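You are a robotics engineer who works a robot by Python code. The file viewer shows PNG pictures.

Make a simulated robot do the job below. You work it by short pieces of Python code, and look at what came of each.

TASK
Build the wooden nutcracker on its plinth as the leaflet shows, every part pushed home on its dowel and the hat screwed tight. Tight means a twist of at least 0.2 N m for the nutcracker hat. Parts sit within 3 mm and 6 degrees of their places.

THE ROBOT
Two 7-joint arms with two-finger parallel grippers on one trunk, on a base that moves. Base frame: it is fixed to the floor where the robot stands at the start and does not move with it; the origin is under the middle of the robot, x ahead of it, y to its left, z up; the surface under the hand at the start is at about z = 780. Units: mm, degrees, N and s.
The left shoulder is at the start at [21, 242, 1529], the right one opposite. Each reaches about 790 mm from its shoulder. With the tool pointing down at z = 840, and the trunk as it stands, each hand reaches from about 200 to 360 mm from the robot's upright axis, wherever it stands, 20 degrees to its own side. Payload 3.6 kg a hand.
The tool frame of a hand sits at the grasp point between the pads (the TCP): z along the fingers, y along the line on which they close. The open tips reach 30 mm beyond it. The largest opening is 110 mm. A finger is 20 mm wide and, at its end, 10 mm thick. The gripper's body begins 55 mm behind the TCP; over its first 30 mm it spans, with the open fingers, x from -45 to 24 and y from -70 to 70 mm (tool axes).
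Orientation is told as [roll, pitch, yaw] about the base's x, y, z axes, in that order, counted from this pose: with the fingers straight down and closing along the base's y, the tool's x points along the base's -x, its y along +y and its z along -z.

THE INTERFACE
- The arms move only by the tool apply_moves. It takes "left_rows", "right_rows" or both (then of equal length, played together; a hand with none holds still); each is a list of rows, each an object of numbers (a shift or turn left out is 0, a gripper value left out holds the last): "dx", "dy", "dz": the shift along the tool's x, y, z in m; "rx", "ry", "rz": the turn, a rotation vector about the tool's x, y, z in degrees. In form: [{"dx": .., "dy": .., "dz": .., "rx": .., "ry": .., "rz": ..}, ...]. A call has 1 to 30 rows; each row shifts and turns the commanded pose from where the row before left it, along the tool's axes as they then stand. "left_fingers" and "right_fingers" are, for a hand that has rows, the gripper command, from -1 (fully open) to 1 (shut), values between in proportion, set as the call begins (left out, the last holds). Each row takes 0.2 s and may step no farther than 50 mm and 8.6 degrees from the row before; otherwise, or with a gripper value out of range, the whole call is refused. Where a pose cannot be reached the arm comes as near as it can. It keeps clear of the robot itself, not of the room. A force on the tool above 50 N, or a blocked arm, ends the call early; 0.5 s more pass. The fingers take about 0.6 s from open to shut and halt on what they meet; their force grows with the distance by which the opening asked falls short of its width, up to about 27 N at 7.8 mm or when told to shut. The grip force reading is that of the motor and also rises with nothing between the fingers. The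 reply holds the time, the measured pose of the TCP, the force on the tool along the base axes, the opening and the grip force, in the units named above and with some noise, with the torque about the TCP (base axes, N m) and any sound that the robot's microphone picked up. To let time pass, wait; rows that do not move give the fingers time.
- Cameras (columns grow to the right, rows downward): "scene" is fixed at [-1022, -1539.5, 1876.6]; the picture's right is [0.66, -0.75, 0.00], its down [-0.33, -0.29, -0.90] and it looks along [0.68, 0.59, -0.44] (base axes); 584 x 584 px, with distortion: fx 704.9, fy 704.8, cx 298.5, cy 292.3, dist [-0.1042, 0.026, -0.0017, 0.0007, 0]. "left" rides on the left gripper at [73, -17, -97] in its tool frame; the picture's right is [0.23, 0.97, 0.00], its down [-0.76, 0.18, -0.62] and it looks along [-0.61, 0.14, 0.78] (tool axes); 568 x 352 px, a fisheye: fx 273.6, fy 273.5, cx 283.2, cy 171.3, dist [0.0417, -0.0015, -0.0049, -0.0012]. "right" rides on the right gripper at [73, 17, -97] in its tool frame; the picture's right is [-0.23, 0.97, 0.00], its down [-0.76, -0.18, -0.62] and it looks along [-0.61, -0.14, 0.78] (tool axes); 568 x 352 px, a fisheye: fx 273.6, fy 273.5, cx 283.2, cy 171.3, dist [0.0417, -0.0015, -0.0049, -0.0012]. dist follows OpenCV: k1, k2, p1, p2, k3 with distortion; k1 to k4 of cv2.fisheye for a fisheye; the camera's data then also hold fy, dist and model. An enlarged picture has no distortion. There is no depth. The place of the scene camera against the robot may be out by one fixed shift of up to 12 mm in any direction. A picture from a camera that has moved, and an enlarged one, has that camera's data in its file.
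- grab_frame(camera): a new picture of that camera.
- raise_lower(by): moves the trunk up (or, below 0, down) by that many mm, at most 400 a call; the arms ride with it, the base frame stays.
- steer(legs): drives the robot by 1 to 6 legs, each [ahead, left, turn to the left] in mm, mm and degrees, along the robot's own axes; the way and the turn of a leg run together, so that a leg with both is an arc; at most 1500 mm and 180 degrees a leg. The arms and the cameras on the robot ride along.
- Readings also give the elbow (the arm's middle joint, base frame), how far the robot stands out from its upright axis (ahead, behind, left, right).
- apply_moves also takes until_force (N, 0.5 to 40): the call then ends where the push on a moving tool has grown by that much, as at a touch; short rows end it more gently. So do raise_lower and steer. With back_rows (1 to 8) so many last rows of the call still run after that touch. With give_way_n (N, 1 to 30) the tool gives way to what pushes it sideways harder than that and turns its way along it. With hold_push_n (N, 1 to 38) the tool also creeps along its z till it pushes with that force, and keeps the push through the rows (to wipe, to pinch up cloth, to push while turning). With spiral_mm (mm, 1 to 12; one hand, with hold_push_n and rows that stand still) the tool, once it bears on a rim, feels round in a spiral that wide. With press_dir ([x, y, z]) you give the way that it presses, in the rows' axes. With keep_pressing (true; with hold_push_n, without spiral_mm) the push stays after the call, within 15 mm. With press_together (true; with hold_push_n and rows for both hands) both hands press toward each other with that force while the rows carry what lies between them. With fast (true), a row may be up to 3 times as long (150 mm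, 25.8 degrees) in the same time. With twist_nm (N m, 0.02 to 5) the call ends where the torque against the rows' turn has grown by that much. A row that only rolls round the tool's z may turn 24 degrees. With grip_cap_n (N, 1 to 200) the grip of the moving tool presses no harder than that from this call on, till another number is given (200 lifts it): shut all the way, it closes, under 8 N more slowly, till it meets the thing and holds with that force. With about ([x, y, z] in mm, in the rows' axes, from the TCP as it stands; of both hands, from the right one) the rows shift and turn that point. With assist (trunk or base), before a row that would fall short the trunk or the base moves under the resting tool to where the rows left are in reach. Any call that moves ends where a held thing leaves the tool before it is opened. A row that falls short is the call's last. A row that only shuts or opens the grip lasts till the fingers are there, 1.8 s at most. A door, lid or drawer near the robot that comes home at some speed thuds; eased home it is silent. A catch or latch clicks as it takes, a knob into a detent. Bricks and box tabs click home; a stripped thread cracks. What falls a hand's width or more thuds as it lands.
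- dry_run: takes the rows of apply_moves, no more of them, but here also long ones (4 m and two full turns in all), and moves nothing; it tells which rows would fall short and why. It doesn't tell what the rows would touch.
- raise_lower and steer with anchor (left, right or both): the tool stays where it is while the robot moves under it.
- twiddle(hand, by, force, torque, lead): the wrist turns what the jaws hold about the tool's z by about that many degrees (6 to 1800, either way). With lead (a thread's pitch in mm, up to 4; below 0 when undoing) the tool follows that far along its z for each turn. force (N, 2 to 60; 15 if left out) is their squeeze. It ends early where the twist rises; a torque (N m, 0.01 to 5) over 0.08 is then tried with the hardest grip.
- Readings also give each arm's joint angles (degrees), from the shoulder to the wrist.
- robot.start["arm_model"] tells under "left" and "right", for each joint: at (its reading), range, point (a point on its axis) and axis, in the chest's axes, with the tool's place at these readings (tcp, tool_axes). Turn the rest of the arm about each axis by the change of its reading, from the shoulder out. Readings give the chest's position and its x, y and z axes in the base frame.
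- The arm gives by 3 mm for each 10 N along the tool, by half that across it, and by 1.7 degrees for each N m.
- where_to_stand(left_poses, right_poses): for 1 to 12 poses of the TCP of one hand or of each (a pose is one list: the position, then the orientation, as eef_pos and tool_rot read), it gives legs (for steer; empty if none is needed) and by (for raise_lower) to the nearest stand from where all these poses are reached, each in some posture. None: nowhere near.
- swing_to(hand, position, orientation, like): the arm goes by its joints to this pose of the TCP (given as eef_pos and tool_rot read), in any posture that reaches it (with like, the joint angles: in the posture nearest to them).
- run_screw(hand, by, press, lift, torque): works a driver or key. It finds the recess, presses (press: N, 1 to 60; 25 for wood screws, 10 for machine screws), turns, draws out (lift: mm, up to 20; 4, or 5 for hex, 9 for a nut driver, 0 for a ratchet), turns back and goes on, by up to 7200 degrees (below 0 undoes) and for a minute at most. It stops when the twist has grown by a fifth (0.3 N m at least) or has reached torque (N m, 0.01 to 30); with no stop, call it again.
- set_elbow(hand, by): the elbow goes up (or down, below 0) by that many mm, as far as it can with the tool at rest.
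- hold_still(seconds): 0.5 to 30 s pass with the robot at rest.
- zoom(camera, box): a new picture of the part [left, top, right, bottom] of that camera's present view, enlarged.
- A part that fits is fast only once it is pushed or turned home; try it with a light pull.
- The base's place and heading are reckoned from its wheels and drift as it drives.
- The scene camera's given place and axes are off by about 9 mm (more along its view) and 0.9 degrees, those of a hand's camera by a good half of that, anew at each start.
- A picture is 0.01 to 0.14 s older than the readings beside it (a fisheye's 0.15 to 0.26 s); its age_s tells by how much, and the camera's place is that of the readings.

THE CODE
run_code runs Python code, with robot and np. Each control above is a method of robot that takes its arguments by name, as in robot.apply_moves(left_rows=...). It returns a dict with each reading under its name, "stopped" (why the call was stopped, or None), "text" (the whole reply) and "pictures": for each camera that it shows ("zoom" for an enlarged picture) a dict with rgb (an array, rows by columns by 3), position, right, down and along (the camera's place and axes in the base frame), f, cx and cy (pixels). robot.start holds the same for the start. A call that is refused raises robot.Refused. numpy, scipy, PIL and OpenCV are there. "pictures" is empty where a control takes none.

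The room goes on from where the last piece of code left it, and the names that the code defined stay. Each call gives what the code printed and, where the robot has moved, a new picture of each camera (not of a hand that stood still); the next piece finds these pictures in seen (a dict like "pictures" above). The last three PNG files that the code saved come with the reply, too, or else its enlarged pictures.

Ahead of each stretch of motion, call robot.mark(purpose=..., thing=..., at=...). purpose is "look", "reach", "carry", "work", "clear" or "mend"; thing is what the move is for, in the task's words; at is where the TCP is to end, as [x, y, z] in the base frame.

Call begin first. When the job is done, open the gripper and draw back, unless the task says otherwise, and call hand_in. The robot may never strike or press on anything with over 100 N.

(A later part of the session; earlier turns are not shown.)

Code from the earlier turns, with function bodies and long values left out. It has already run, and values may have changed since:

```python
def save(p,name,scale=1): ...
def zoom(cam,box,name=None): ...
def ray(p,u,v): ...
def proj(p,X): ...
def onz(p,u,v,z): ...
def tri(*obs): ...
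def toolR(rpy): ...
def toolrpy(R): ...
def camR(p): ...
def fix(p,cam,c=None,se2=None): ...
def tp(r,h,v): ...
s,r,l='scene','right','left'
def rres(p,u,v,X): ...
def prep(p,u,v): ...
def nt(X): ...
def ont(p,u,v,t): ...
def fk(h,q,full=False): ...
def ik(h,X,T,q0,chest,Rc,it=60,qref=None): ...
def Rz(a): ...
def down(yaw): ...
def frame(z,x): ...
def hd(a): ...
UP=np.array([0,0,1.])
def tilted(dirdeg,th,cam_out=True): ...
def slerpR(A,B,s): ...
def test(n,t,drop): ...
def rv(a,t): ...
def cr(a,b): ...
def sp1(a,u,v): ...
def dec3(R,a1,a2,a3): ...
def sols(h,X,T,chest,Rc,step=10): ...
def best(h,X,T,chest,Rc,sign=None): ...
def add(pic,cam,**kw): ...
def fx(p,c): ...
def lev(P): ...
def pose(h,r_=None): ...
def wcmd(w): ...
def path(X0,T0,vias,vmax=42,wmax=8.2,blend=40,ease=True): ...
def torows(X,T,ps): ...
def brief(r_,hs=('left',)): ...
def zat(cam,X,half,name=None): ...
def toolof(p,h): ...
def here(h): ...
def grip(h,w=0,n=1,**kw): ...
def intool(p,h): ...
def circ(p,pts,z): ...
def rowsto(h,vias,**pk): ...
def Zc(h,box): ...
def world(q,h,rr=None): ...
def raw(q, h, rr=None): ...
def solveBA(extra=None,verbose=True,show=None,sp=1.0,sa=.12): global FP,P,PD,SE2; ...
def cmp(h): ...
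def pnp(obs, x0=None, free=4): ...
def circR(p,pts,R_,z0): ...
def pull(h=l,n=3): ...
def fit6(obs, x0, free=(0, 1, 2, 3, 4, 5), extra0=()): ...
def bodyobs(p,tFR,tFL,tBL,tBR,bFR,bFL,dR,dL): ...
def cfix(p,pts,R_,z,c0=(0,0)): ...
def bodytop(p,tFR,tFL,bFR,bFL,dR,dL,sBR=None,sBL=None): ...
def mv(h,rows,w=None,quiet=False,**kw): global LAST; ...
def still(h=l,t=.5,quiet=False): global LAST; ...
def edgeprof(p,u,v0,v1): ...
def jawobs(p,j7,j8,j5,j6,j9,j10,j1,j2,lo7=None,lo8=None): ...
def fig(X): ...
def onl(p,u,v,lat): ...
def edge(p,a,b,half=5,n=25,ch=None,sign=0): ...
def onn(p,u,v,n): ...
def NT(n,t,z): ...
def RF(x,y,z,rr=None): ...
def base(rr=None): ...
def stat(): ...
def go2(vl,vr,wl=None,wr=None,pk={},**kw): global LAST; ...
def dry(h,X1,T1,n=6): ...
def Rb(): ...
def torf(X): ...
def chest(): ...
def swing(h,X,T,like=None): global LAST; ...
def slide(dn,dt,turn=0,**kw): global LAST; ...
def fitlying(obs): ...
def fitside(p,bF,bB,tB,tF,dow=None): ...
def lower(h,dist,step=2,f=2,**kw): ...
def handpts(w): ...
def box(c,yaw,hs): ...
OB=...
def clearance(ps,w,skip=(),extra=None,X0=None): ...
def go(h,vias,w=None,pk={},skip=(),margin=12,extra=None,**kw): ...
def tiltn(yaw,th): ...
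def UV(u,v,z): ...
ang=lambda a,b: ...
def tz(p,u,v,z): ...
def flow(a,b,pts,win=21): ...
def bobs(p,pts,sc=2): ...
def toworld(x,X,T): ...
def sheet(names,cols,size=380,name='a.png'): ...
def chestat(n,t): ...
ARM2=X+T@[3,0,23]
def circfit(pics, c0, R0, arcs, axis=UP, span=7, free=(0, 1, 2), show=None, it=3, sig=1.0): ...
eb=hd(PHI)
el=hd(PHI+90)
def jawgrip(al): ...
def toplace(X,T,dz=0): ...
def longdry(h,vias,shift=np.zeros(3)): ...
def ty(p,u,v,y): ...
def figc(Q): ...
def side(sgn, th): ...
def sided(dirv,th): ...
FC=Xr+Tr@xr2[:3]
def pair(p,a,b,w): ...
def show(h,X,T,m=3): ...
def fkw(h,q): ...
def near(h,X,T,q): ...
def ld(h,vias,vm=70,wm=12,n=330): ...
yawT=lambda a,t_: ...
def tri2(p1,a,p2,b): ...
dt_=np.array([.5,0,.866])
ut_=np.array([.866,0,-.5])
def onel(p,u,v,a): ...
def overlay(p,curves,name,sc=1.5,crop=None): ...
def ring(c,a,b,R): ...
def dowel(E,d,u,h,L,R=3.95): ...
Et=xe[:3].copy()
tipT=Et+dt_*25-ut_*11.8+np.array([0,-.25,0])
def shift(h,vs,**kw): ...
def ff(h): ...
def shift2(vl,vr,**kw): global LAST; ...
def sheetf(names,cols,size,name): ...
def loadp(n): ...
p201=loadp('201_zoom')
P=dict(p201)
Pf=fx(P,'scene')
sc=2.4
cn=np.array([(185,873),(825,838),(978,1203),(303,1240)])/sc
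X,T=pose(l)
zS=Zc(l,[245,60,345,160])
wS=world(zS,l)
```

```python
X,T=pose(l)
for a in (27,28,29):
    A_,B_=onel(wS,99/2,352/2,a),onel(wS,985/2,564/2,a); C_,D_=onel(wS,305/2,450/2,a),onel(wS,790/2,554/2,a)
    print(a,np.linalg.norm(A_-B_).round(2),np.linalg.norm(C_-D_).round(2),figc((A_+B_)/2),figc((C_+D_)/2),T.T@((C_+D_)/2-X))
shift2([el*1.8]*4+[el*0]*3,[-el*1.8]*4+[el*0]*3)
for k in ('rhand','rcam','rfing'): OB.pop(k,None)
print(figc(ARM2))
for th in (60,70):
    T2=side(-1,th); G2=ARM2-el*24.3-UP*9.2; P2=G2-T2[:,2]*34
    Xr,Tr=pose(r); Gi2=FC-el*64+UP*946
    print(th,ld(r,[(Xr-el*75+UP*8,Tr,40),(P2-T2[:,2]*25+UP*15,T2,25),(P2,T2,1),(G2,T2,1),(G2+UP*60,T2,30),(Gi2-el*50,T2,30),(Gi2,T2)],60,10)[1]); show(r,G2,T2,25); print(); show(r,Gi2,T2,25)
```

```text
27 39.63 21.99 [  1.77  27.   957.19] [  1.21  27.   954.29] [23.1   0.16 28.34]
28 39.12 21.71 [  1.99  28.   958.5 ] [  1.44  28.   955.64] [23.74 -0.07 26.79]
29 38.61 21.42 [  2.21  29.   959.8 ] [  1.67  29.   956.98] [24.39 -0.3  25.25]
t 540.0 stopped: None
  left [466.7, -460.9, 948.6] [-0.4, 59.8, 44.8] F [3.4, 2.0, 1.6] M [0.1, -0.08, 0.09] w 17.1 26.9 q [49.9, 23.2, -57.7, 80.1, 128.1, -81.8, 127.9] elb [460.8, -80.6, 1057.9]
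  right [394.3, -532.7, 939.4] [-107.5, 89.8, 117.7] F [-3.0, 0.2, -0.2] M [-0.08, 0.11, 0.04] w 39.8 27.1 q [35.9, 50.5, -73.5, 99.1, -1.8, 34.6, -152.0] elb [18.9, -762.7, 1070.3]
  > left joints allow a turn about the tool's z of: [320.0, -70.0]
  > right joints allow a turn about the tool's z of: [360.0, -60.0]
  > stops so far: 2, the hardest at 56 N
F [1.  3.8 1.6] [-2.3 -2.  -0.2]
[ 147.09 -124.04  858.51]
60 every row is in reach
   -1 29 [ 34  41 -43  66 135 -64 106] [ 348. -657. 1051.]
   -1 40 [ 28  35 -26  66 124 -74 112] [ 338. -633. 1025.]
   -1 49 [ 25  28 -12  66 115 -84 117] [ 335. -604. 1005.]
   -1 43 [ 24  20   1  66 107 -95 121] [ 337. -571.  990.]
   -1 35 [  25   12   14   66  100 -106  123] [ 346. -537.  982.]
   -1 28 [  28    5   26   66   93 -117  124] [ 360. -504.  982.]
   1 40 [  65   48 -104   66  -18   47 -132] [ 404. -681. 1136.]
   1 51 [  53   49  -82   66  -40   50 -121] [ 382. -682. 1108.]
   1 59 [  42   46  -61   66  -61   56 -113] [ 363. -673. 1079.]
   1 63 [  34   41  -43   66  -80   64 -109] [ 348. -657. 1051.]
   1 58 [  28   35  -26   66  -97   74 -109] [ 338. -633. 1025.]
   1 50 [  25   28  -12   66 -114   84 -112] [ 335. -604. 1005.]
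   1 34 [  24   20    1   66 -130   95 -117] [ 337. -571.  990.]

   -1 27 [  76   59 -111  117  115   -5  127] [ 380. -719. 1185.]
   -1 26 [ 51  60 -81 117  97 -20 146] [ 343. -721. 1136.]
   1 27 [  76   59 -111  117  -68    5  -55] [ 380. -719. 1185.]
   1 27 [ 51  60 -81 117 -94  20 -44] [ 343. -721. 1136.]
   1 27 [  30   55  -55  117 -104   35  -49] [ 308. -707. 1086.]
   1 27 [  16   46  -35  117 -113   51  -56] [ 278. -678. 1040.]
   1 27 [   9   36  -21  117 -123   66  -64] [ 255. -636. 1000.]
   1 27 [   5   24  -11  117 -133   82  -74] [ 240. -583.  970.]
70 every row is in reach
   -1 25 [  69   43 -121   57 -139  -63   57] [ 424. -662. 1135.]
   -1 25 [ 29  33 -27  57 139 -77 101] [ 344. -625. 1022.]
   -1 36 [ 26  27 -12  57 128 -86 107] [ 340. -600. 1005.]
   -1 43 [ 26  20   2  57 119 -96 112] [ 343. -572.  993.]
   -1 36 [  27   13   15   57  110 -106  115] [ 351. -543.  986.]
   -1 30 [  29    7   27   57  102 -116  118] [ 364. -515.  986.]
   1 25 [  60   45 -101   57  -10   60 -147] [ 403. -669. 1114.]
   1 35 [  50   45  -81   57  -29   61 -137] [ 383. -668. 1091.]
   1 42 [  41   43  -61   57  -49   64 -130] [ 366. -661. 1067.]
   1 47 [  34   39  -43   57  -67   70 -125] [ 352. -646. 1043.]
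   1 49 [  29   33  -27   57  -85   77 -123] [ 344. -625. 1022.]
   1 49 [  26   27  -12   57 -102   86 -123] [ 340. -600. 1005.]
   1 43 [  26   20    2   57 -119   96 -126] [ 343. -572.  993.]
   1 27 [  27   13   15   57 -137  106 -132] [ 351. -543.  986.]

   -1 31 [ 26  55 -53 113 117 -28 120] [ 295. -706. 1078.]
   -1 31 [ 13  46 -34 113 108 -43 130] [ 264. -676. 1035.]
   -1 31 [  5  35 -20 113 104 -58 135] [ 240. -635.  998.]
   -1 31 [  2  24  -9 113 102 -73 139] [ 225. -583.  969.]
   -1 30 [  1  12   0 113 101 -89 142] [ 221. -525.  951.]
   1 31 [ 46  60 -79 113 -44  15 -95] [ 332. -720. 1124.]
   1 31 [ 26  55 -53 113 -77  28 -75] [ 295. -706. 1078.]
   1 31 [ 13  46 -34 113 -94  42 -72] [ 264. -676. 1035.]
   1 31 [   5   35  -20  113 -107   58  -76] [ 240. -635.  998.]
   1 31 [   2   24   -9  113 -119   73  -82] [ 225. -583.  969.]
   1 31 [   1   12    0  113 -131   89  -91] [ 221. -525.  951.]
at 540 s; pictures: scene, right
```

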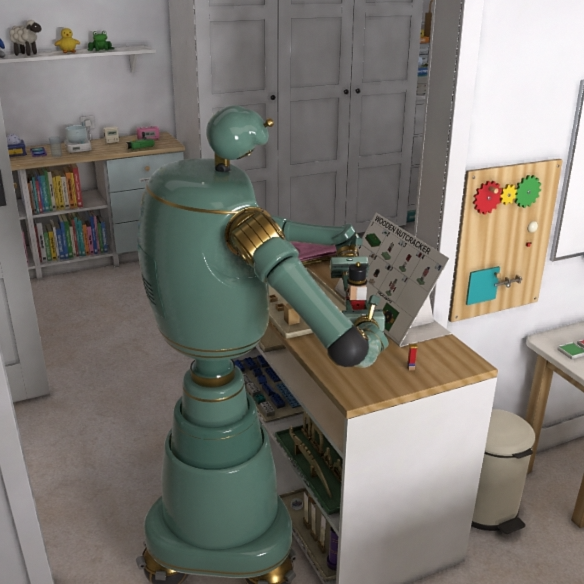

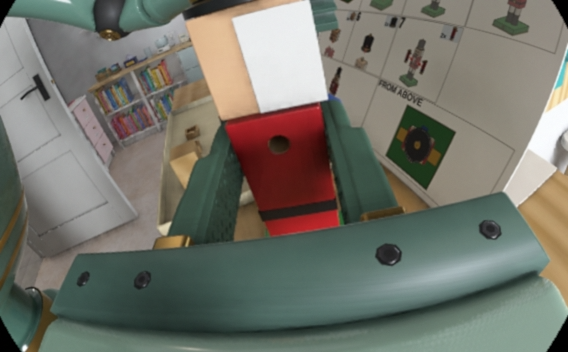

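```python
robot.mark(purpose='clear',thing='nutcracker body',at=[float(v) for v in pose(r)[0]-el*75])
shift2([el*1.0,el*0],[el*0,el*0],right_fingers=wcmd(54))
T2=side(-1,60); G2=ARM2-el*24.3-UP*10.5; P2=G2-T2[:,2]*34
Xr,Tr=pose(r)
robot.mark(purpose='reach',thing='nutcracker arm',at=[float(v) for v in G2])
go(r,[(Xr-el*75+UP*6,Tr,35),(P2-T2[:,2]*25+UP*15,T2,25),(P2,T2)],skip=('figure',))
still((l,r)); print(ff(l))
save(robot.grab_frame(camera='right')['pictures']['right'],'r.png',1.6)
```

```text
t 540.6 stopped: None
  left [465.3, -459.8, 948.4] [-0.3, 59.9, 44.7] F [0.6, 0.5, -1.1] M [0.08, -0.07, -0.01] w 17.1 27.5 q [49.9, 23.2, -57.6, 79.9, 128.6, -82.1, 127.7] elb [460.8, -80.6, 1057.9]
  right [395.1, -533.7, 939.2] [-151.4, 89.6, 73.8] F [-0.3, -0.3, -0.3] M [0.01, 0.01, -0.05] w 54.2 0.0 q [35.8, 50.4, -73.4, 99.0, -1.9, 34.9, -152.2] elb [18.9, -762.7, 1070.3]
  > left joints allow a turn about the tool's z of: [320.0, -70.0]
  > right joints allow a turn about the tool's z of: [360.0, -60.0]
  > stops so far: 2, the hardest at 56 N
F [ 0.1  0.8 -1.1] [-0.  -0.4 -0.3]
near {'arm2': 15}
t 542.7 stopped: None
  right [399.5, -735.0, 865.6] [0.2, 60.0, -134.9] F [0.4, 0.3, 0.0] M [-0.01, 0.01, -0.01] w 54.2 0.1 q [58.3, 54.0, -90.3, 69.1, -32.3, 50.8, -125.2] elb [57.9, -795.6, 1134.9]
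  > right joints allow a turn about the tool's z of: [330.0, -50.0]
  > stops so far: 2, the hardest at 56 N
t 543.2 stopped: None
  left [465.3, -459.8, 948.4] [-0.3, 60.0, 44.6] F [0.7, 0.1, -0.5] M [0.01, -0.04, -0.01] w 17.1 26.7 q [49.9, 23.1, -57.7, 79.9, 128.6, -82.1, 127.6] elb [463.4, -79.1, 1054.4]
  right [399.5, -734.9, 865.6] [0.2, 60.0, -134.9] F [-0.2, 0.3, -0.9] M [0.03, -0.02, 0.03] w 54.2 0.1 q [58.3, 54.0, -90.3, 69.1, -32.2, 50.7, -125.2] elb [57.9, -795.6, 1134.9]
  > stops so far: 2, the hardest at 56 N
[ 0.4  0.6 -0.5]
at 543 s; pictures: scene, right, r.png
```

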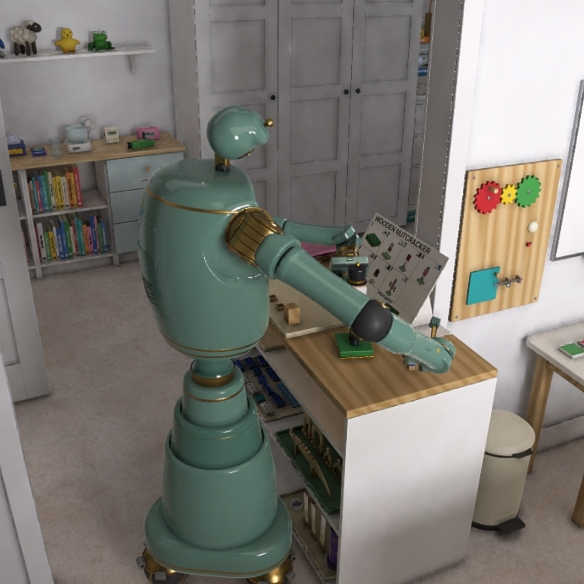

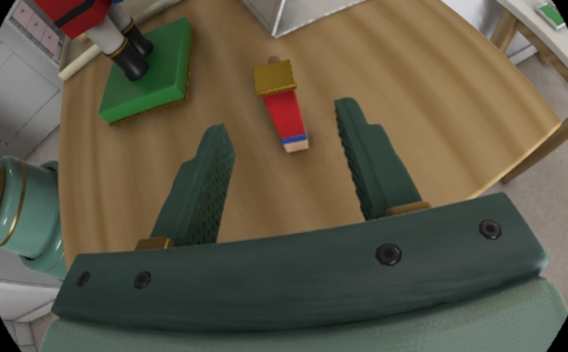

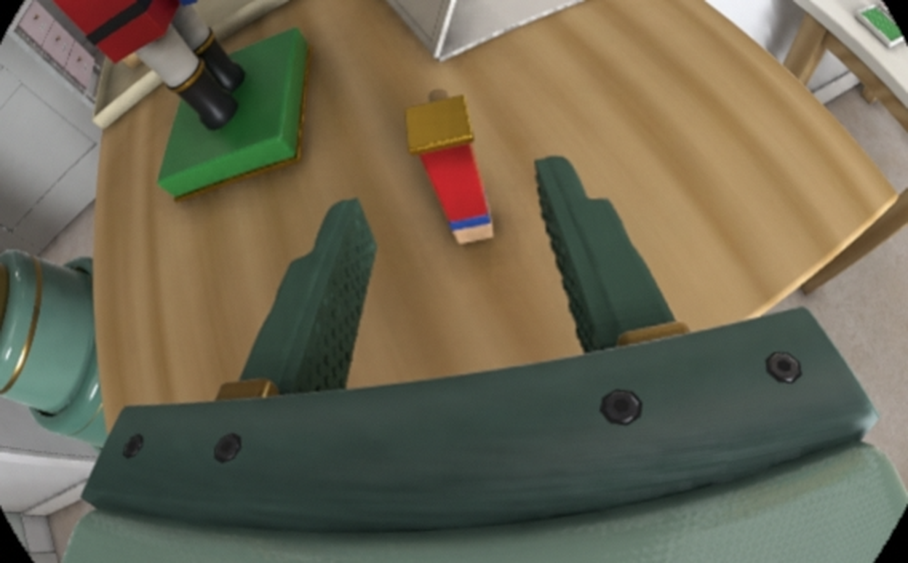

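```python
zP=Zc(r,[225,45,340,160]); save(zP,'a.png',2); wP=world(zP,r)
zoom('right',[30,0,200,130],'b.png')
```

```text
at 543 s; pictures: a.png, b.png
```

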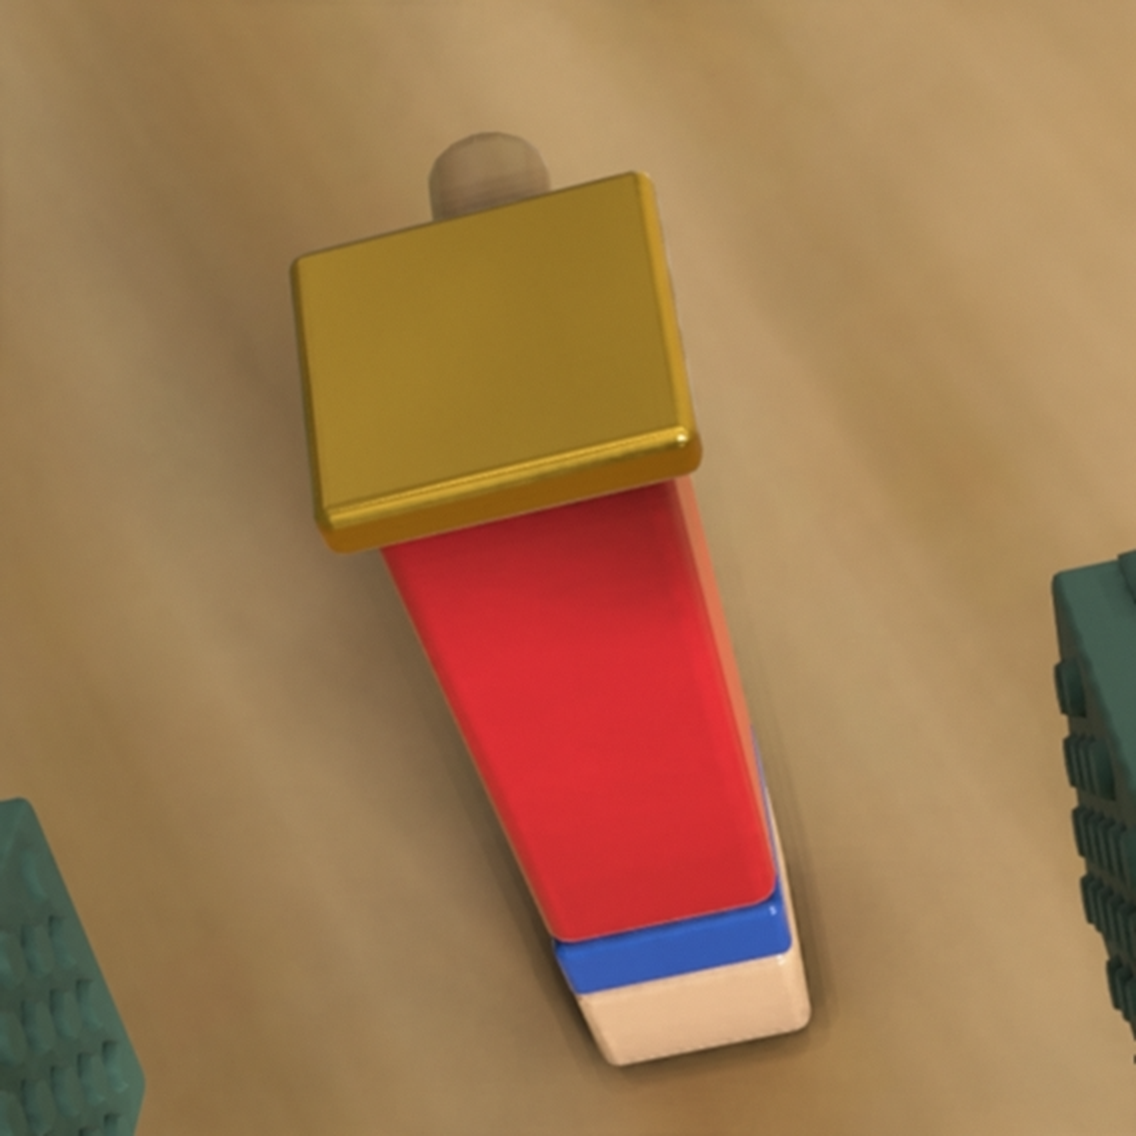

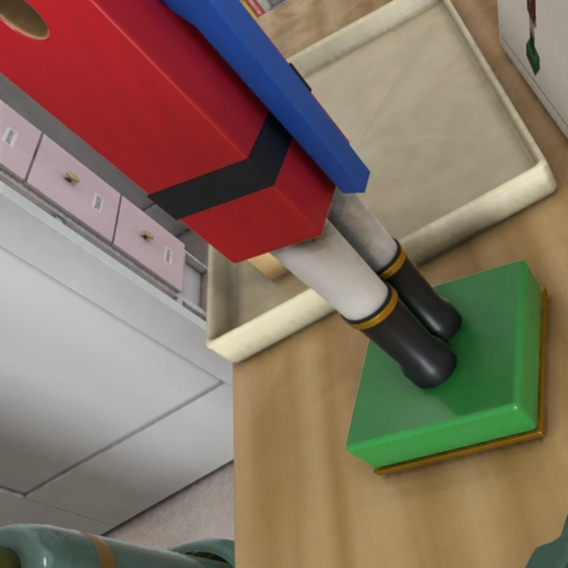

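```python
zL=Zc(r,[85,10,145,70]); save(zL,'a.png',2); wL=world(zL,r)
zoom('scene',[330,320,385,365],'b.png')
```

```text
at 543 s; pictures: a.png, b.png
```

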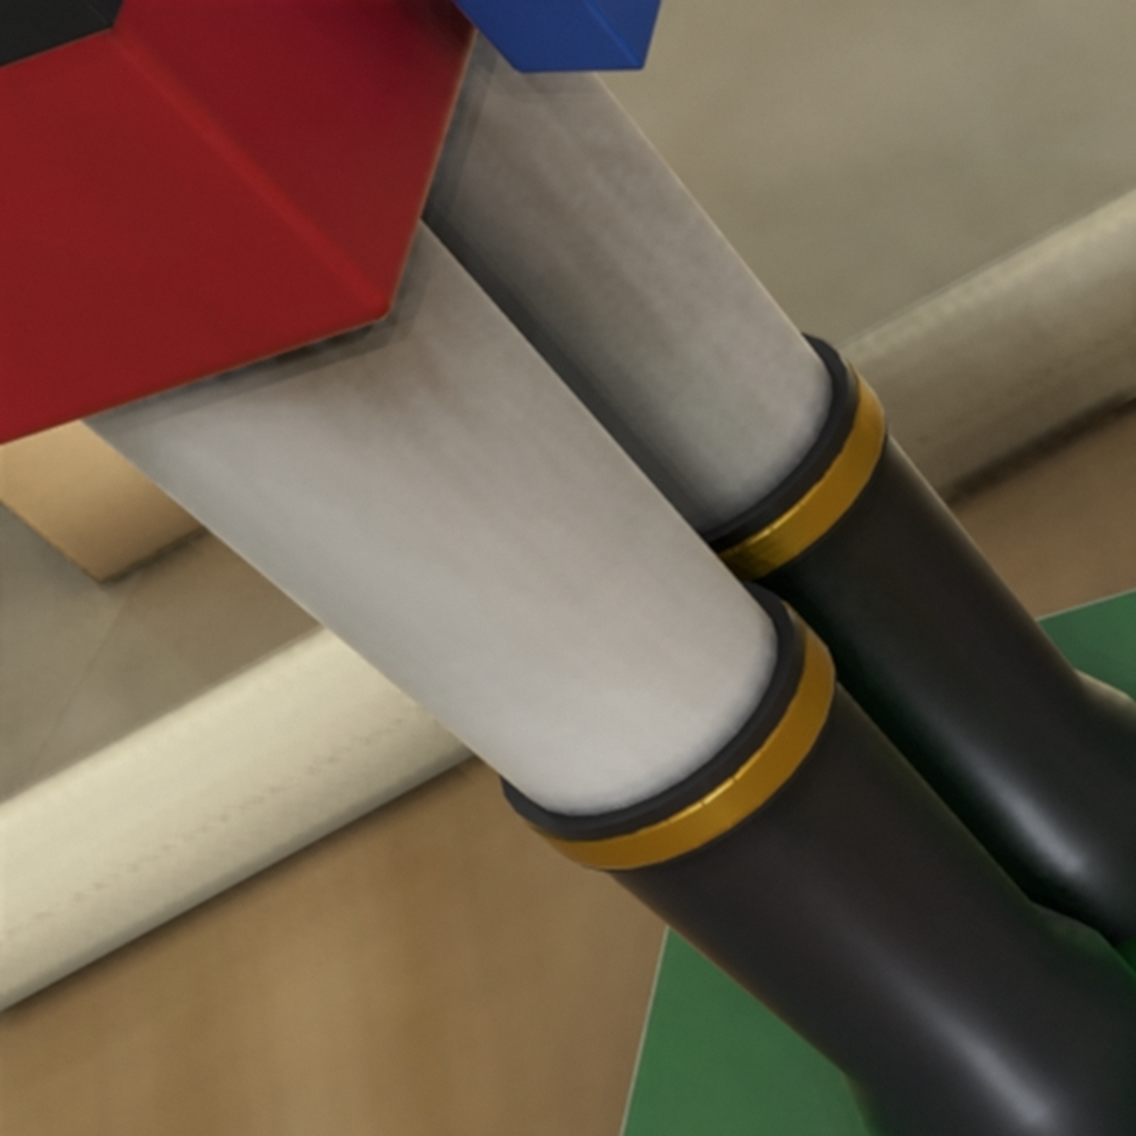

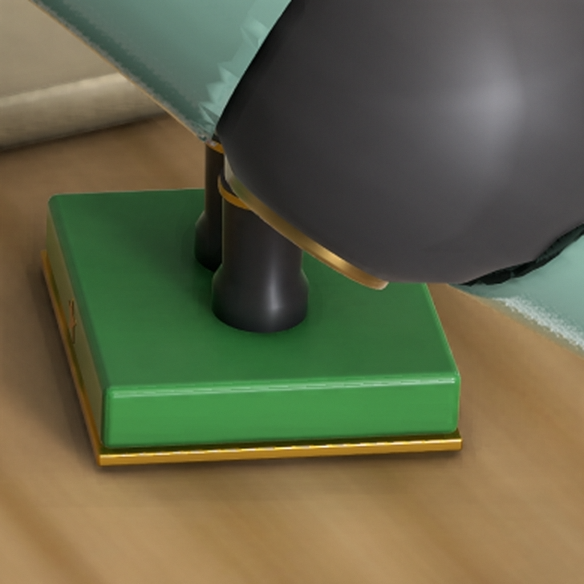

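```python
X,T=pose(r)
cs=np.array([(288,260),(652,167),(700,437),(314,523)])/2
for z in (854,856,858,860):
    Q=np.array([tz(wP,u,v,z) for u,v in cs]); c=Q.mean(0); e1=(Q[1]-Q[0]+Q[2]-Q[3])/2; e2=(Q[0]-Q[3]+Q[1]-Q[2])/2
    print(z,figc(c),np.linalg.norm(e1).round(2),np.linalg.norm(e2).round(2),np.degrees(np.arctan2(e2[1],e2[0]))%360,(np.degrees(np.arctan2(e1[1],e1[0]))+90)%360)
for z in (776,778,780,782):
    A_,B_=tz(wP,610/2,1068/2,z),tz(wP,814/2,1026/2,z); print(z,figc((A_+B_)/2),np.linalg.norm(A_-B_))
print(figc(X))
```

```text
854 [ 146.68 -120.01  854.  ] 22.57 20.0 45.39425480848453 45.20616892256356
856 [ 146.96 -121.86  856.  ] 22.17 19.65 45.394254808484675 45.20616892256347
858 [ 147.23 -123.7   858.  ] 21.77 19.29 45.39425480848458 45.206168922563485
860 [ 147.51 -125.55  860.  ] 21.36 18.94 45.394254808484796 45.206168922563556
776 [ 147.28 -128.83  776.  ] 17.84770514343364
778 [ 147.44 -129.82  778.  ] 17.660161661774158
780 [ 147.6  -130.82  780.  ] 17.472618180114598
782 [ 147.76 -131.82  782.  ] 17.285074698455038
[ 146.93 -178.5   865.6 ]
at 543 s; pictures: none, as the robot has not moved
```

```python
A2=FC+eb*147.1-el*122.7+UP*857; d2=hd(45.3); T2=sided(d2,60)
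G2=A2-d2*25.2-UP*7.8
robot.mark(purpose='reach',thing='nutcracker arm',at=[float(v) for v in G2])
go(r,[(G2,T2)],w=32,skip=('arm2',),pk=dict(vmax=12),until_force=4)
still(r)
zG=Zc(r,[215,70,345,200]); save(zG,'a.png',1.5); wG=world(zG,r); print(figc(pose(r)[0]),figc(G2))
```

```text
t 545.1 stopped: None
  right [420.1, -712.1, 848.2] [0.2, 59.9, -134.5] F [-1.4, -0.3, -0.6] M [-0.01, 0.0, -0.01] w 32.0 0.1 q [57.2, 48.6, -89.8, 65.6, -32.5, 49.0, -124.7] elb [76.1, -780.8, 1113.5]
  > right joints allow a turn about the tool's z of: [330.0, -50.0]
  > stops so far: 2, the hardest at 56 N
t 545.6 stopped: None
  right [420.2, -711.9, 848.3] [0.2, 59.9, -134.5] F [-0.3, 0.5, -0.4] M [0.0, 0.0, 0.0] w 32.0 0.1 q [57.2, 48.7, -89.8, 65.6, -32.5, 48.9, -124.7] elb [76.1, -780.8, 1113.5]
  > stops so far: 2, the hardest at 56 N
[ 145.35 -147.6   848.3 ] [ 147.19 -147.9   849.2 ]
at 546 s; pictures: scene, right, a.png
```

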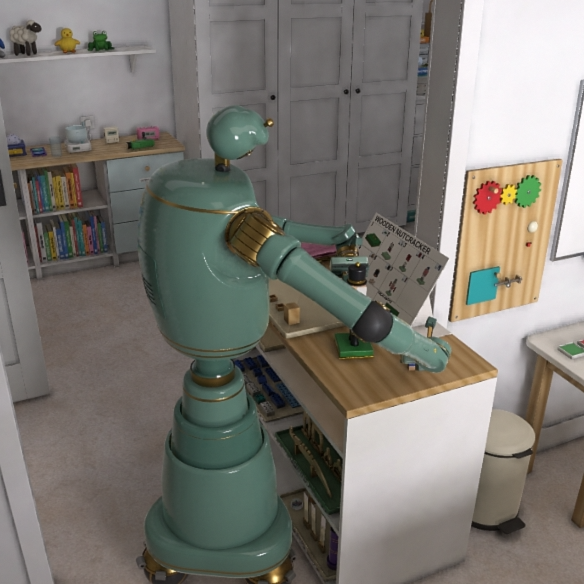

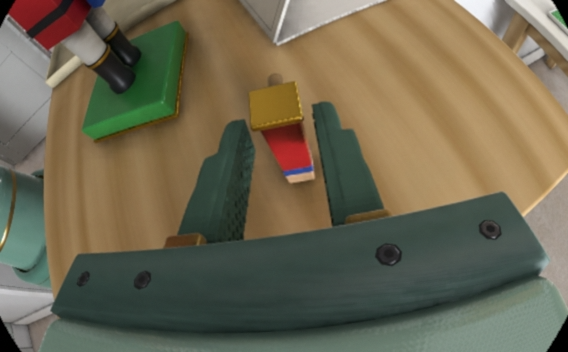

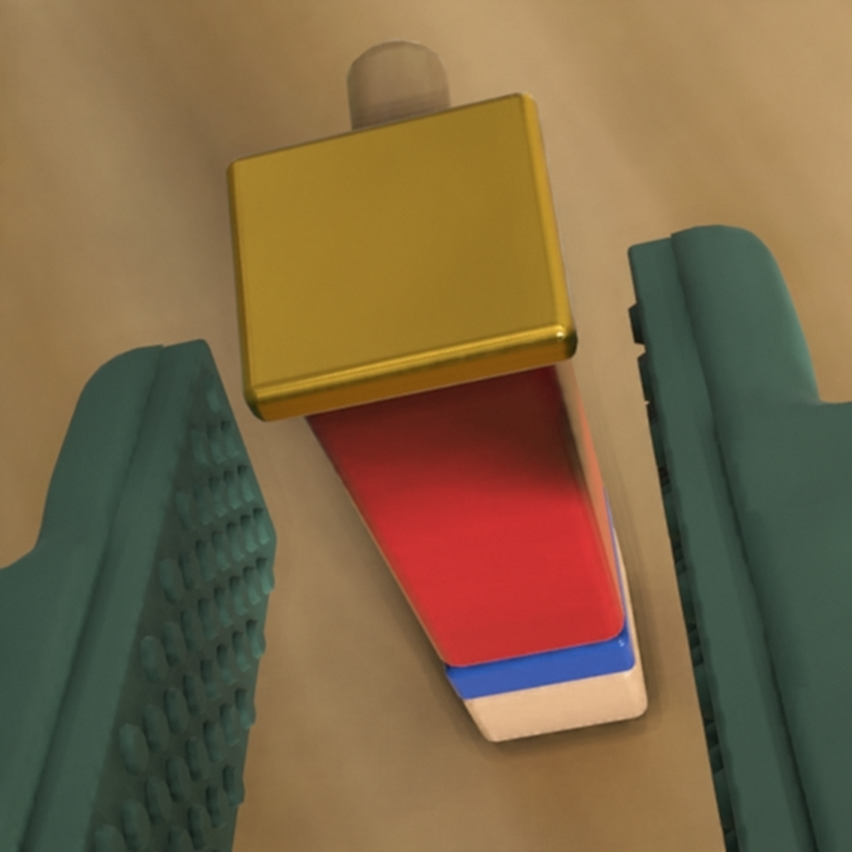

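```python
X,T=pose(r)
EW,ED=11,9.8
def epfit(z_,cs,x0): 
    return fit6([(z_,u,v,Q) for (u,v),Q in zip(cs,[dt_*ED+[0,-EW,0],dt_*ED+[0,EW,0],-dt_*ED+[0,EW,0],-dt_*ED+[0,-EW,0]])],np.r_[x0,0,0,0],free=(0,1,2))[:3]
E2=epfit(zG,np.array([(225,163),(535,90),(576,331),(243,398)])/1.5,Et); print(E2,E2@dt_,E2@ut_,figc(X+T@E2))
for uv,y in (((206,339),-16.7),((629,246),16.7),((276,540),-16.7)):
    Q=ty(zG,uv[0]/1.5,uv[1]/1.5,y); print(Q,(Q-E2)@dt_,(Q-E2)@ut_)
```

```text
pose [19.55  1.23 17.01  0.    0.    0.  ] extra [] res [0.2 0.1 0.1 0.2]
[19.55  1.23 17.01] 24.508354566933498 8.429212810079411 [ 146.47 -123.07  856.69]
[  9.47 -16.7   30.25] 6.42679538454298 -15.35371128945715
[10.71 16.7  27.84] 4.953091296005547 -13.071054505525517
[ -9.59 -16.7   29.9 ] -3.415146968697107 -31.68593160107524
at 546 s; pictures: none, as the robot has not moved
```

```python
mv(r,[dict(dy=.0012),{},{}],0,grip_cap_n=200)
still(r)
zG2=Zc(r,[230,62,320,152]); save(zG2,'a.png',1.5)
```

```text
t 546.3 stopped: None
  right [422.4, -712.1, 848.6] [0.1, 59.9, -134.5] F [-1.1, -1.1, 1.2] M [0.01, -0.01, 0.01] w 16.9 27.1 q [57.3, 48.6, -89.9, 65.6, -32.5, 49.0, -124.6] elb [79.4, -779.8, 1119.0]
  > right joints allow a turn about the tool's z of: [330.0, -50.0]
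  > stops so far: 2, the hardest at 56 N
t 546.8 stopped: None
  right [422.4, -712.1, 848.6] [0.2, 59.9, -134.5] F [1.2, -0.8, -0.2] M [0.0, 0.04, 0.01] w 16.8 26.7 q [57.3, 48.7, -89.9, 65.6, -32.5, 49.0, -124.6] elb [79.4, -779.8, 1119.0]
  > stops so far: 2, the hardest at 56 N
at 547 s; pictures: scene, right, a.png
```

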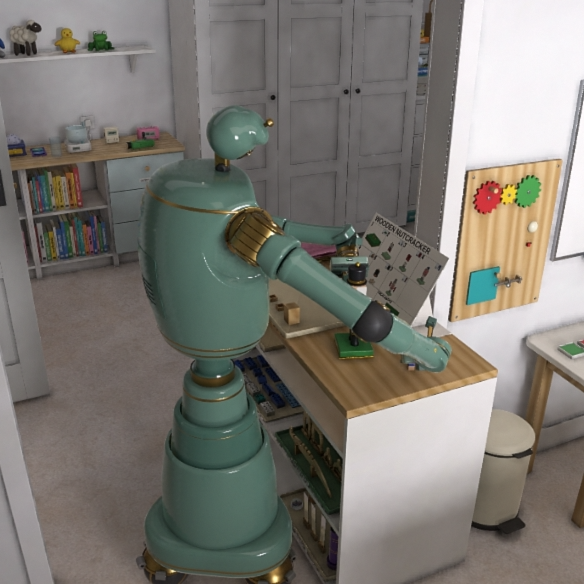

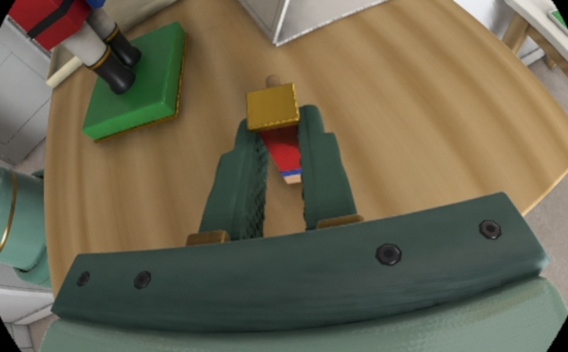

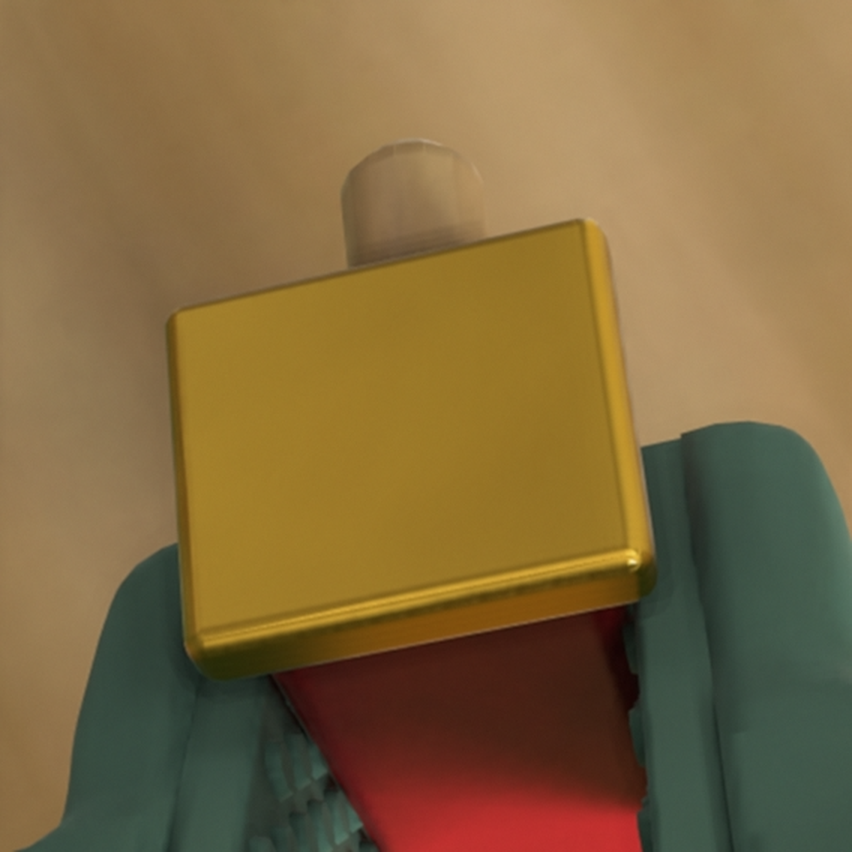

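```python
E2=epfit(zG2,np.array([(164,314),(602,214),(654,558),(183,649)])/1.5,Et); print(E2)
tip2=E2+dt_*25.6-ut_*11.8
toy2=np.array([E2+dt_*a+np.array([0,b,0])-ut_*c for a in (-10,10) for b in (-10,10) for c in (0,40,78)]+[tip2])
T2=side(-1,60); H2=FC+eb*.7-el*29.65+UP*943.4
S2=H2-el*9-T2@tip2
X,T=pose(r); OB.pop('arm2',None)
robot.mark(purpose='carry',thing='nutcracker arm',at=[float(v) for v in S2+el*25])
go(r,[(X+UP*55,T,35),(S2-el*50,T2,35),(S2,T2)],extra=toy2,skip=('top','front'),margin=5,pk=dict(vmax=34))
still((l,r)); X,T=pose(r); print(figc(X+T@tip2))
zS=Zc(r,[210,20,330,140]); wS=world(zS,r)
yv=np.array([0,1.,0])
overlay(zS,[(ring(tip2-dt_*1.6,ut_,yv,4),'cyan')],'a.png',2)
zoom('scene',[335,280,380,325],'b.png')
```

```text
pose [19.07 -0.22 17.25  0.    0.    0.  ] extra [] res [0.1 0.2 0.1 0.3]
[19.07 -0.22 17.25]
near {'figure': 8}
t 549.1 stopped: None
  right [360.0, -570.3, 947.9] [-0.6, 59.9, -135.5] F [-0.9, -0.5, 0.5] M [0.0, 0.01, -0.03] w 16.8 27.1 q [77.0, 63.0, -112.1, 117.3, -42.0, 8.1, -83.4] elb [36.5, -815.9, 1193.8]
  > right joints allow a turn about the tool's z of: [360.0, -110.0]
  > stops so far: 2, the hardest at 56 N
t 549.6 stopped: None
  left [465.3, -459.8, 948.4] [-0.3, 60.0, 44.6] F [0.7, -0.4, -0.8] M [0.01, -0.05, 0.01] w 17.1 27.0 q [49.9, 23.2, -57.7, 79.9, 128.6, -82.1, 127.7] elb [463.4, -79.1, 1054.4]
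  right [360.5, -570.5, 947.4] [-0.6, 59.9, -135.5] F [0.4, 0.3, -0.3] M [0.0, 0.02, 0.0] w 16.8 27.0 q [76.8, 62.9, -111.9, 117.1, -42.0, 8.3, -83.5] elb [32.4, -813.5, 1194.2]
  > stops so far: 2, the hardest at 56 N
[  3.08 -39.51 943.41]
at 550 s; pictures: scene, right, a.png, b.png
```

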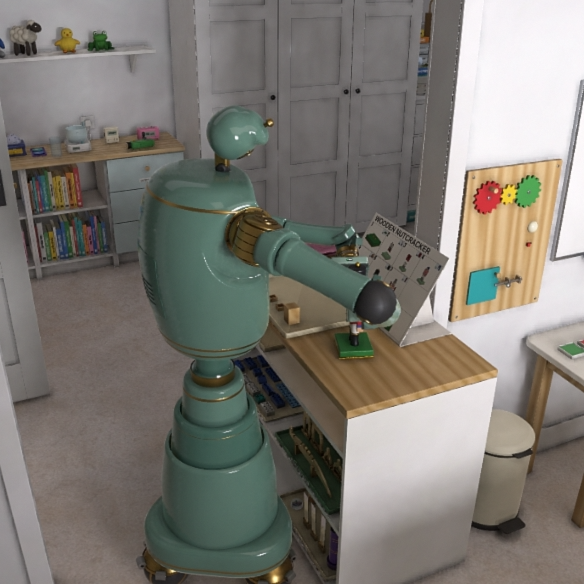

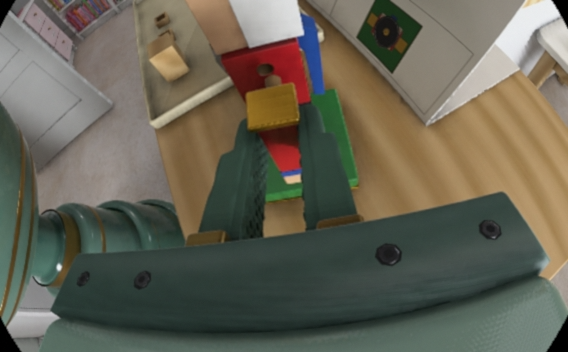

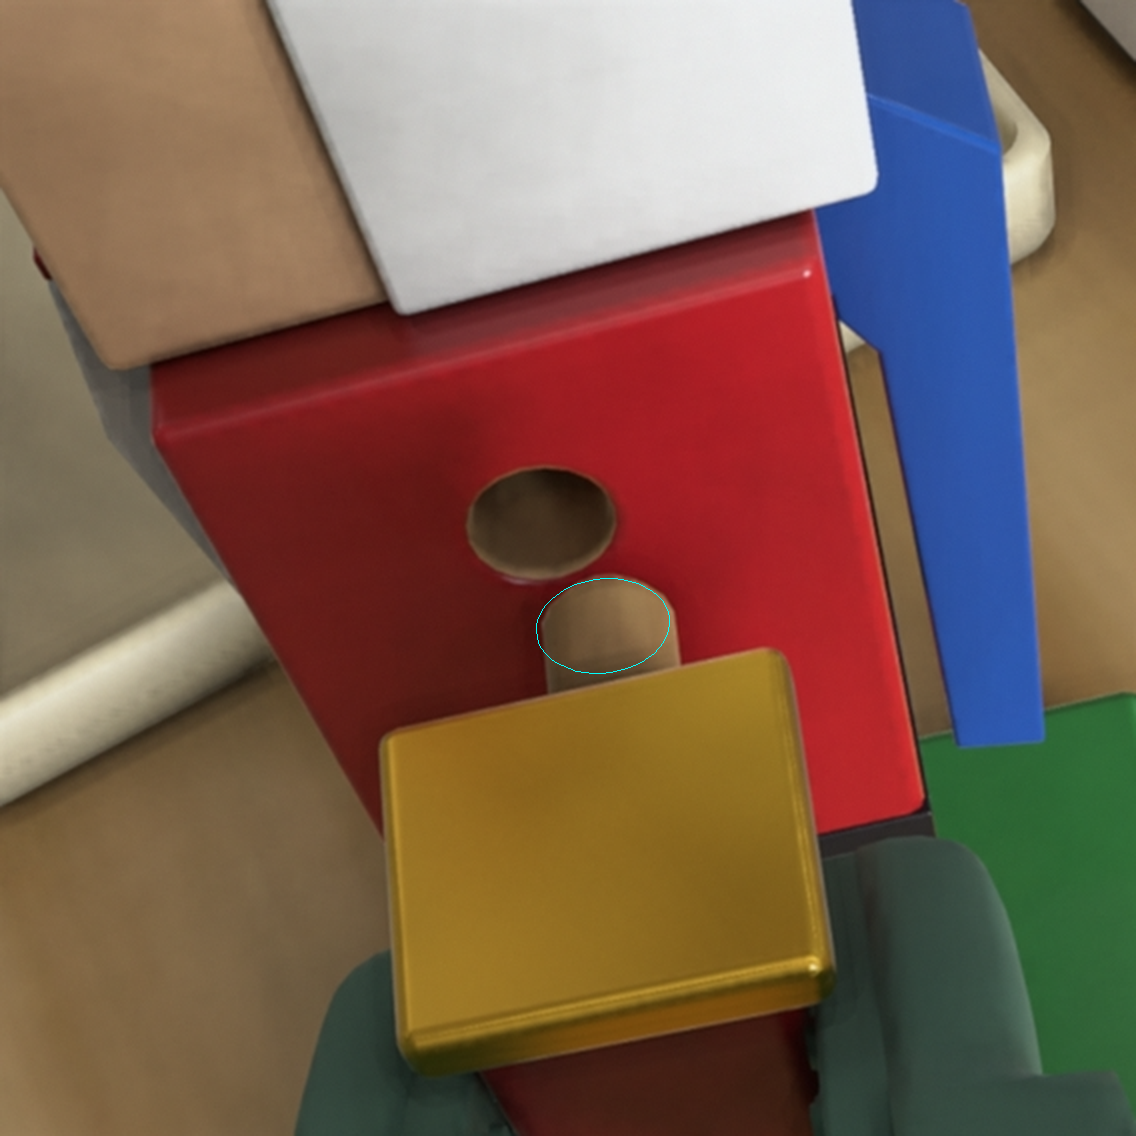

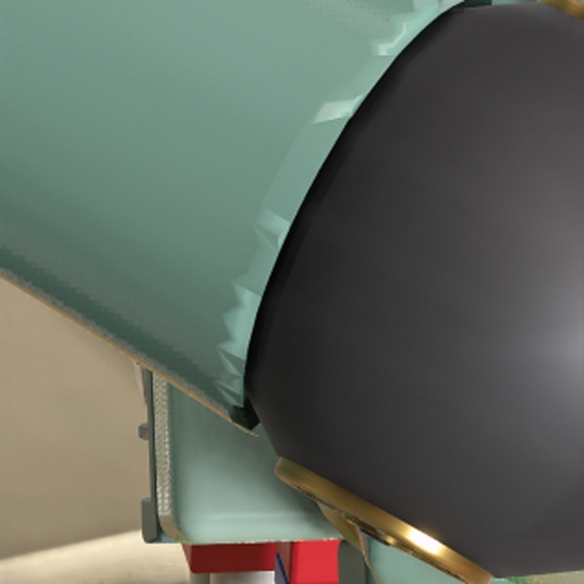

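```python
tip2=tip2+np.array([0,.35,0])
X,T=pose(r); print('tip',figc(X+T@tip2),'d',T@dt_@eb,T@dt_@UP,'up',T@ut_@eb)
for a in (-28,-29,-30,-31,-32):
    A_,B_=onel(wS,151/2,437/2,a),onel(wS,824/2,265/2,a)
    hs=np.array([figc(onel(wS,u/2,v/2,a)) for u,v in ((467,528),(617,519),(541,465),(541,580))])
    print(a,figc(A_),figc(B_),'w',np.linalg.norm(A_-B_).round(2),'hole',hs.mean(0),np.linalg.norm(hs[0]-hs[1]).round(2))
```

```text
tip [  3.43 -39.51 943.41] d 0.0014030400234687007 -0.0017087746956743544 up 0.005253996633306264
-28 [-20.97 -28.   953.25] [ 19.85 -28.   953.05] w 40.83 hole [ -0.68 -28.   939.14] 9.62
-29 [-20.6  -29.   954.14] [ 19.85 -29.   953.94] w 40.44 hole [ -0.5  -29.   940.16] 9.53
-30 [-20.22 -30.   955.03] [ 19.84 -30.   954.83] w 40.06 hole [ -0.31 -30.   941.18] 9.44
-31 [-19.84 -31.   955.92] [ 19.84 -31.   955.72] w 39.68 hole [ -0.12 -31.   942.2 ] 9.35
-32 [-19.46 -32.   956.81] [ 19.83 -32.   956.61] w 39.29 hole [  0.07 -32.   943.22] 9.26
at 550 s; pictures: none, as the robot has not moved
```

```python
v=-eb*3.5-UP*1.0+el*6
shift(r,[v*.4,v*.4,v*.2],until_force=3)
still(r); X,T=pose(r); print(figc(X+T@tip2))
zS=Zc(r,[218,38,318,138]); wS=world(zS,r)
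overlay(zS,[(ring(tip2-dt_*1.6,ut_,yv,4),'cyan')],'a.png',2)
```

```text
t 550.5 stopped: None
  right [360.8, -562.9, 946.3] [-0.7, 59.9, -135.5] F [0.5, -0.5, -1.1] M [-0.04, 0.0, -0.01] w 16.8 27.0 q [77.5, 61.8, -113.3, 117.6, -41.9, 6.3, -82.3] elb [43.9, -814.6, 1197.5]
  > right joints allow a turn about the tool's z of: [360.0, -120.0]
  > stops so far: 2, the hardest at 56 N
t 551.0 stopped: None
  right [360.7, -563.0, 946.3] [-0.6, 59.9, -135.4] F [0.3, 0.6, 0.3] M [0.01, 0.01, 0.07] w 16.8 27.3 q [77.5, 61.8, -113.3, 117.6, -41.9, 6.3, -82.3] elb [43.9, -814.6, 1197.5]
  > stops so far: 2, the hardest at 56 N
[ -1.81 -34.05 942.31]
at 551 s; pictures: scene, right, a.png
```

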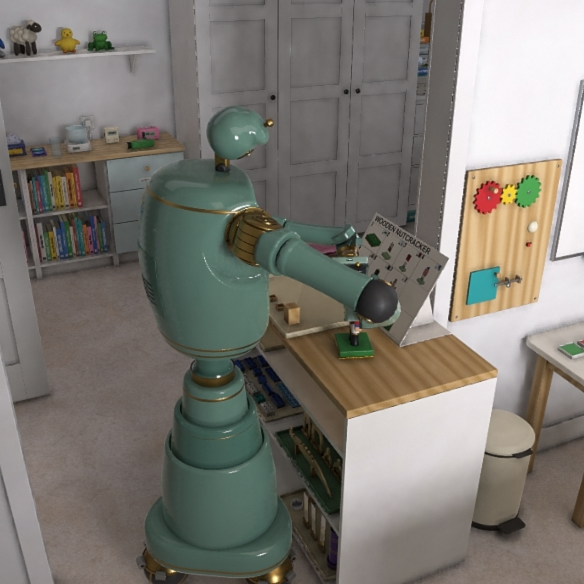

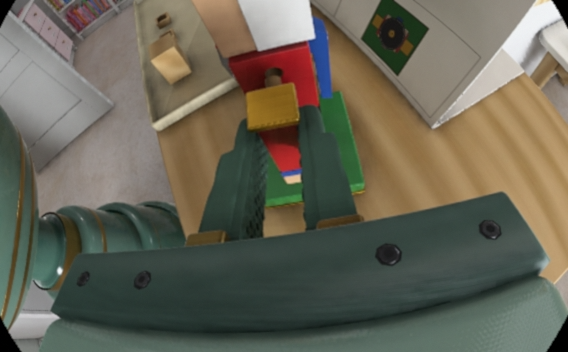

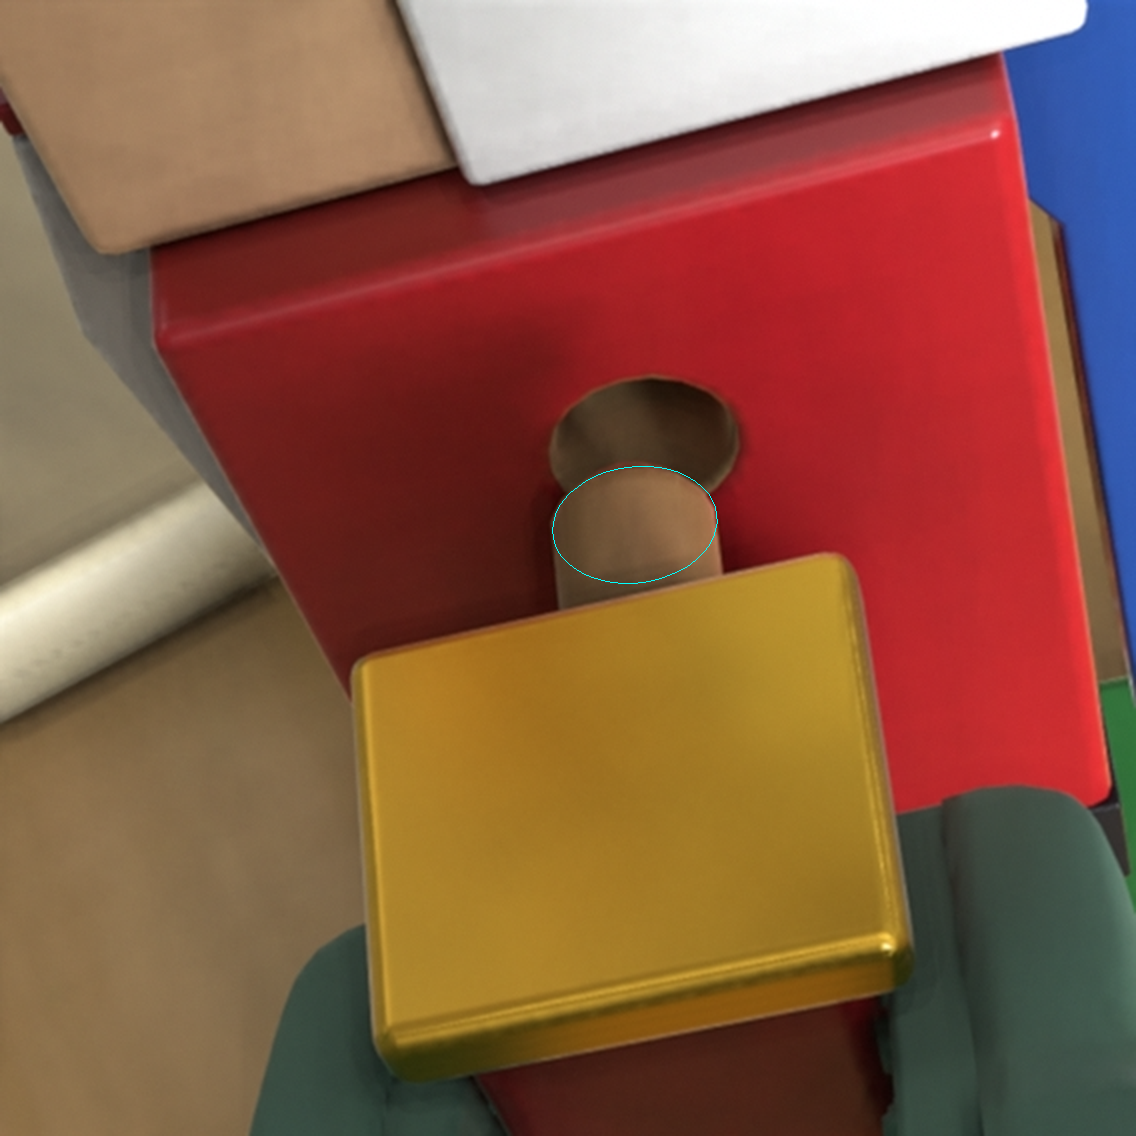

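```python
X,T=pose(r); print('tip',figc(X+T@tip2))
for a in (-29,-30,-31,-32):
    A_,B_=onel(wS,153/2,342/2,a),onel(wS,1017/2,123/2,a)
    hs=np.array([figc(onel(wS,u/2,v/2,a)) for u,v in ((549,452),(740,436))]); ht=figc(onel(wS,640/2,376/2,a)); D_=np.linalg.norm(hs[0]-hs[1])
    print(a,figc(A_),figc(B_),'w',np.linalg.norm(A_-B_).round(2),'hole',hs.mean(0),D_.round(2),ht[2]-D_/2)
```

```text
tip [ -1.81 -34.05 942.31]
-29 [-21.39 -29.   954.02] [ 19.26 -29.   953.97] w 40.65 hole [ -1.08 -29.   940.35] 9.58 940.0123096352784
-30 [-21.03 -30.   954.95] [ 19.21 -30.   954.9 ] w 40.24 hole [ -0.93 -30.   941.41] 9.48 941.0800981329065
-31 [-20.68 -31.   955.88] [ 19.16 -31.   955.82] w 39.84 hole [ -0.78 -31.   942.48] 9.39 942.1478866305347
-32 [-20.32 -32.   956.81] [ 19.11 -32.   956.75] w 39.43 hole [ -0.62 -32.   943.54] 9.29 943.2156751281627
at 551 s; pictures: none, as the robot has not moved
```

```python
robot.mark(purpose='work',thing='nutcracker arm',at=[float(v) for v in pose(r)[0]+el*18.5])
shift(r,[eb*.8+UP*.6+el*.5]+[el*1.2]*5+[el*2]*7,until_force=4)
still((l,r)); X,T=pose(r); print('tip',figc(X+T@tip2),ff(l),ff(r))
zS=Zc(r,[218,45,318,145]); wS=world(zS,r); save(zS,'a.png',2)
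```

```text
t 554.5 stopped: stopped in row 13 (right hand): the force on the tool changed by as much as was asked; the commanded pose now lies on the row's line, as far along as the tool got
  right [375.2, -549.8, 947.0] [-0.7, 59.9, -135.3] F [-0.7, -1.1, -1.5] M [-0.03, 0.01, 0.0] w 16.8 27.1 q [81.0, 57.7, -116.8, 117.0, -40.8, 2.7, -78.9] elb [63.1, -811.8, 1196.6]
  > right joints allow a turn about the tool's z of: [360.0, -130.0]
  > stops so far: 2, the hardest at 56 N
  > stopped in row 13 (right hand): the force on the tool changed by as much as was asked; the commanded pose now lies on the row's line, as far along as the tool got
t 555.0 stopped: None
  left [465.9, -459.2, 950.0] [-0.3, 60.0, 44.6] F [0.5, 0.4, -1.7] M [0.04, -0.02, -0.01] w 17.1 27.0 q [49.9, 23.3, -57.6, 80.0, 128.7, -82.2, 127.7] elb [464.2, -80.0, 1059.1]
  right [375.2, -549.8, 946.9] [-0.7, 59.9, -135.4] F [-0.6, -0.3, -1.6] M [-0.07, 0.04, -0.03] w 16.8 26.7 q [80.9, 57.7, -116.8, 117.0, -40.8, 2.7, -79.0] elb [63.2, -812.0, 1200.4]
  > stops so far: 2, the hardest at 56 N
tip [ -0.93 -14.47 942.91] [ 0.1  0.6 -1.7] [-0.2 -0.6 -1.6]
at 555 s; pictures: scene, right, a.png
```

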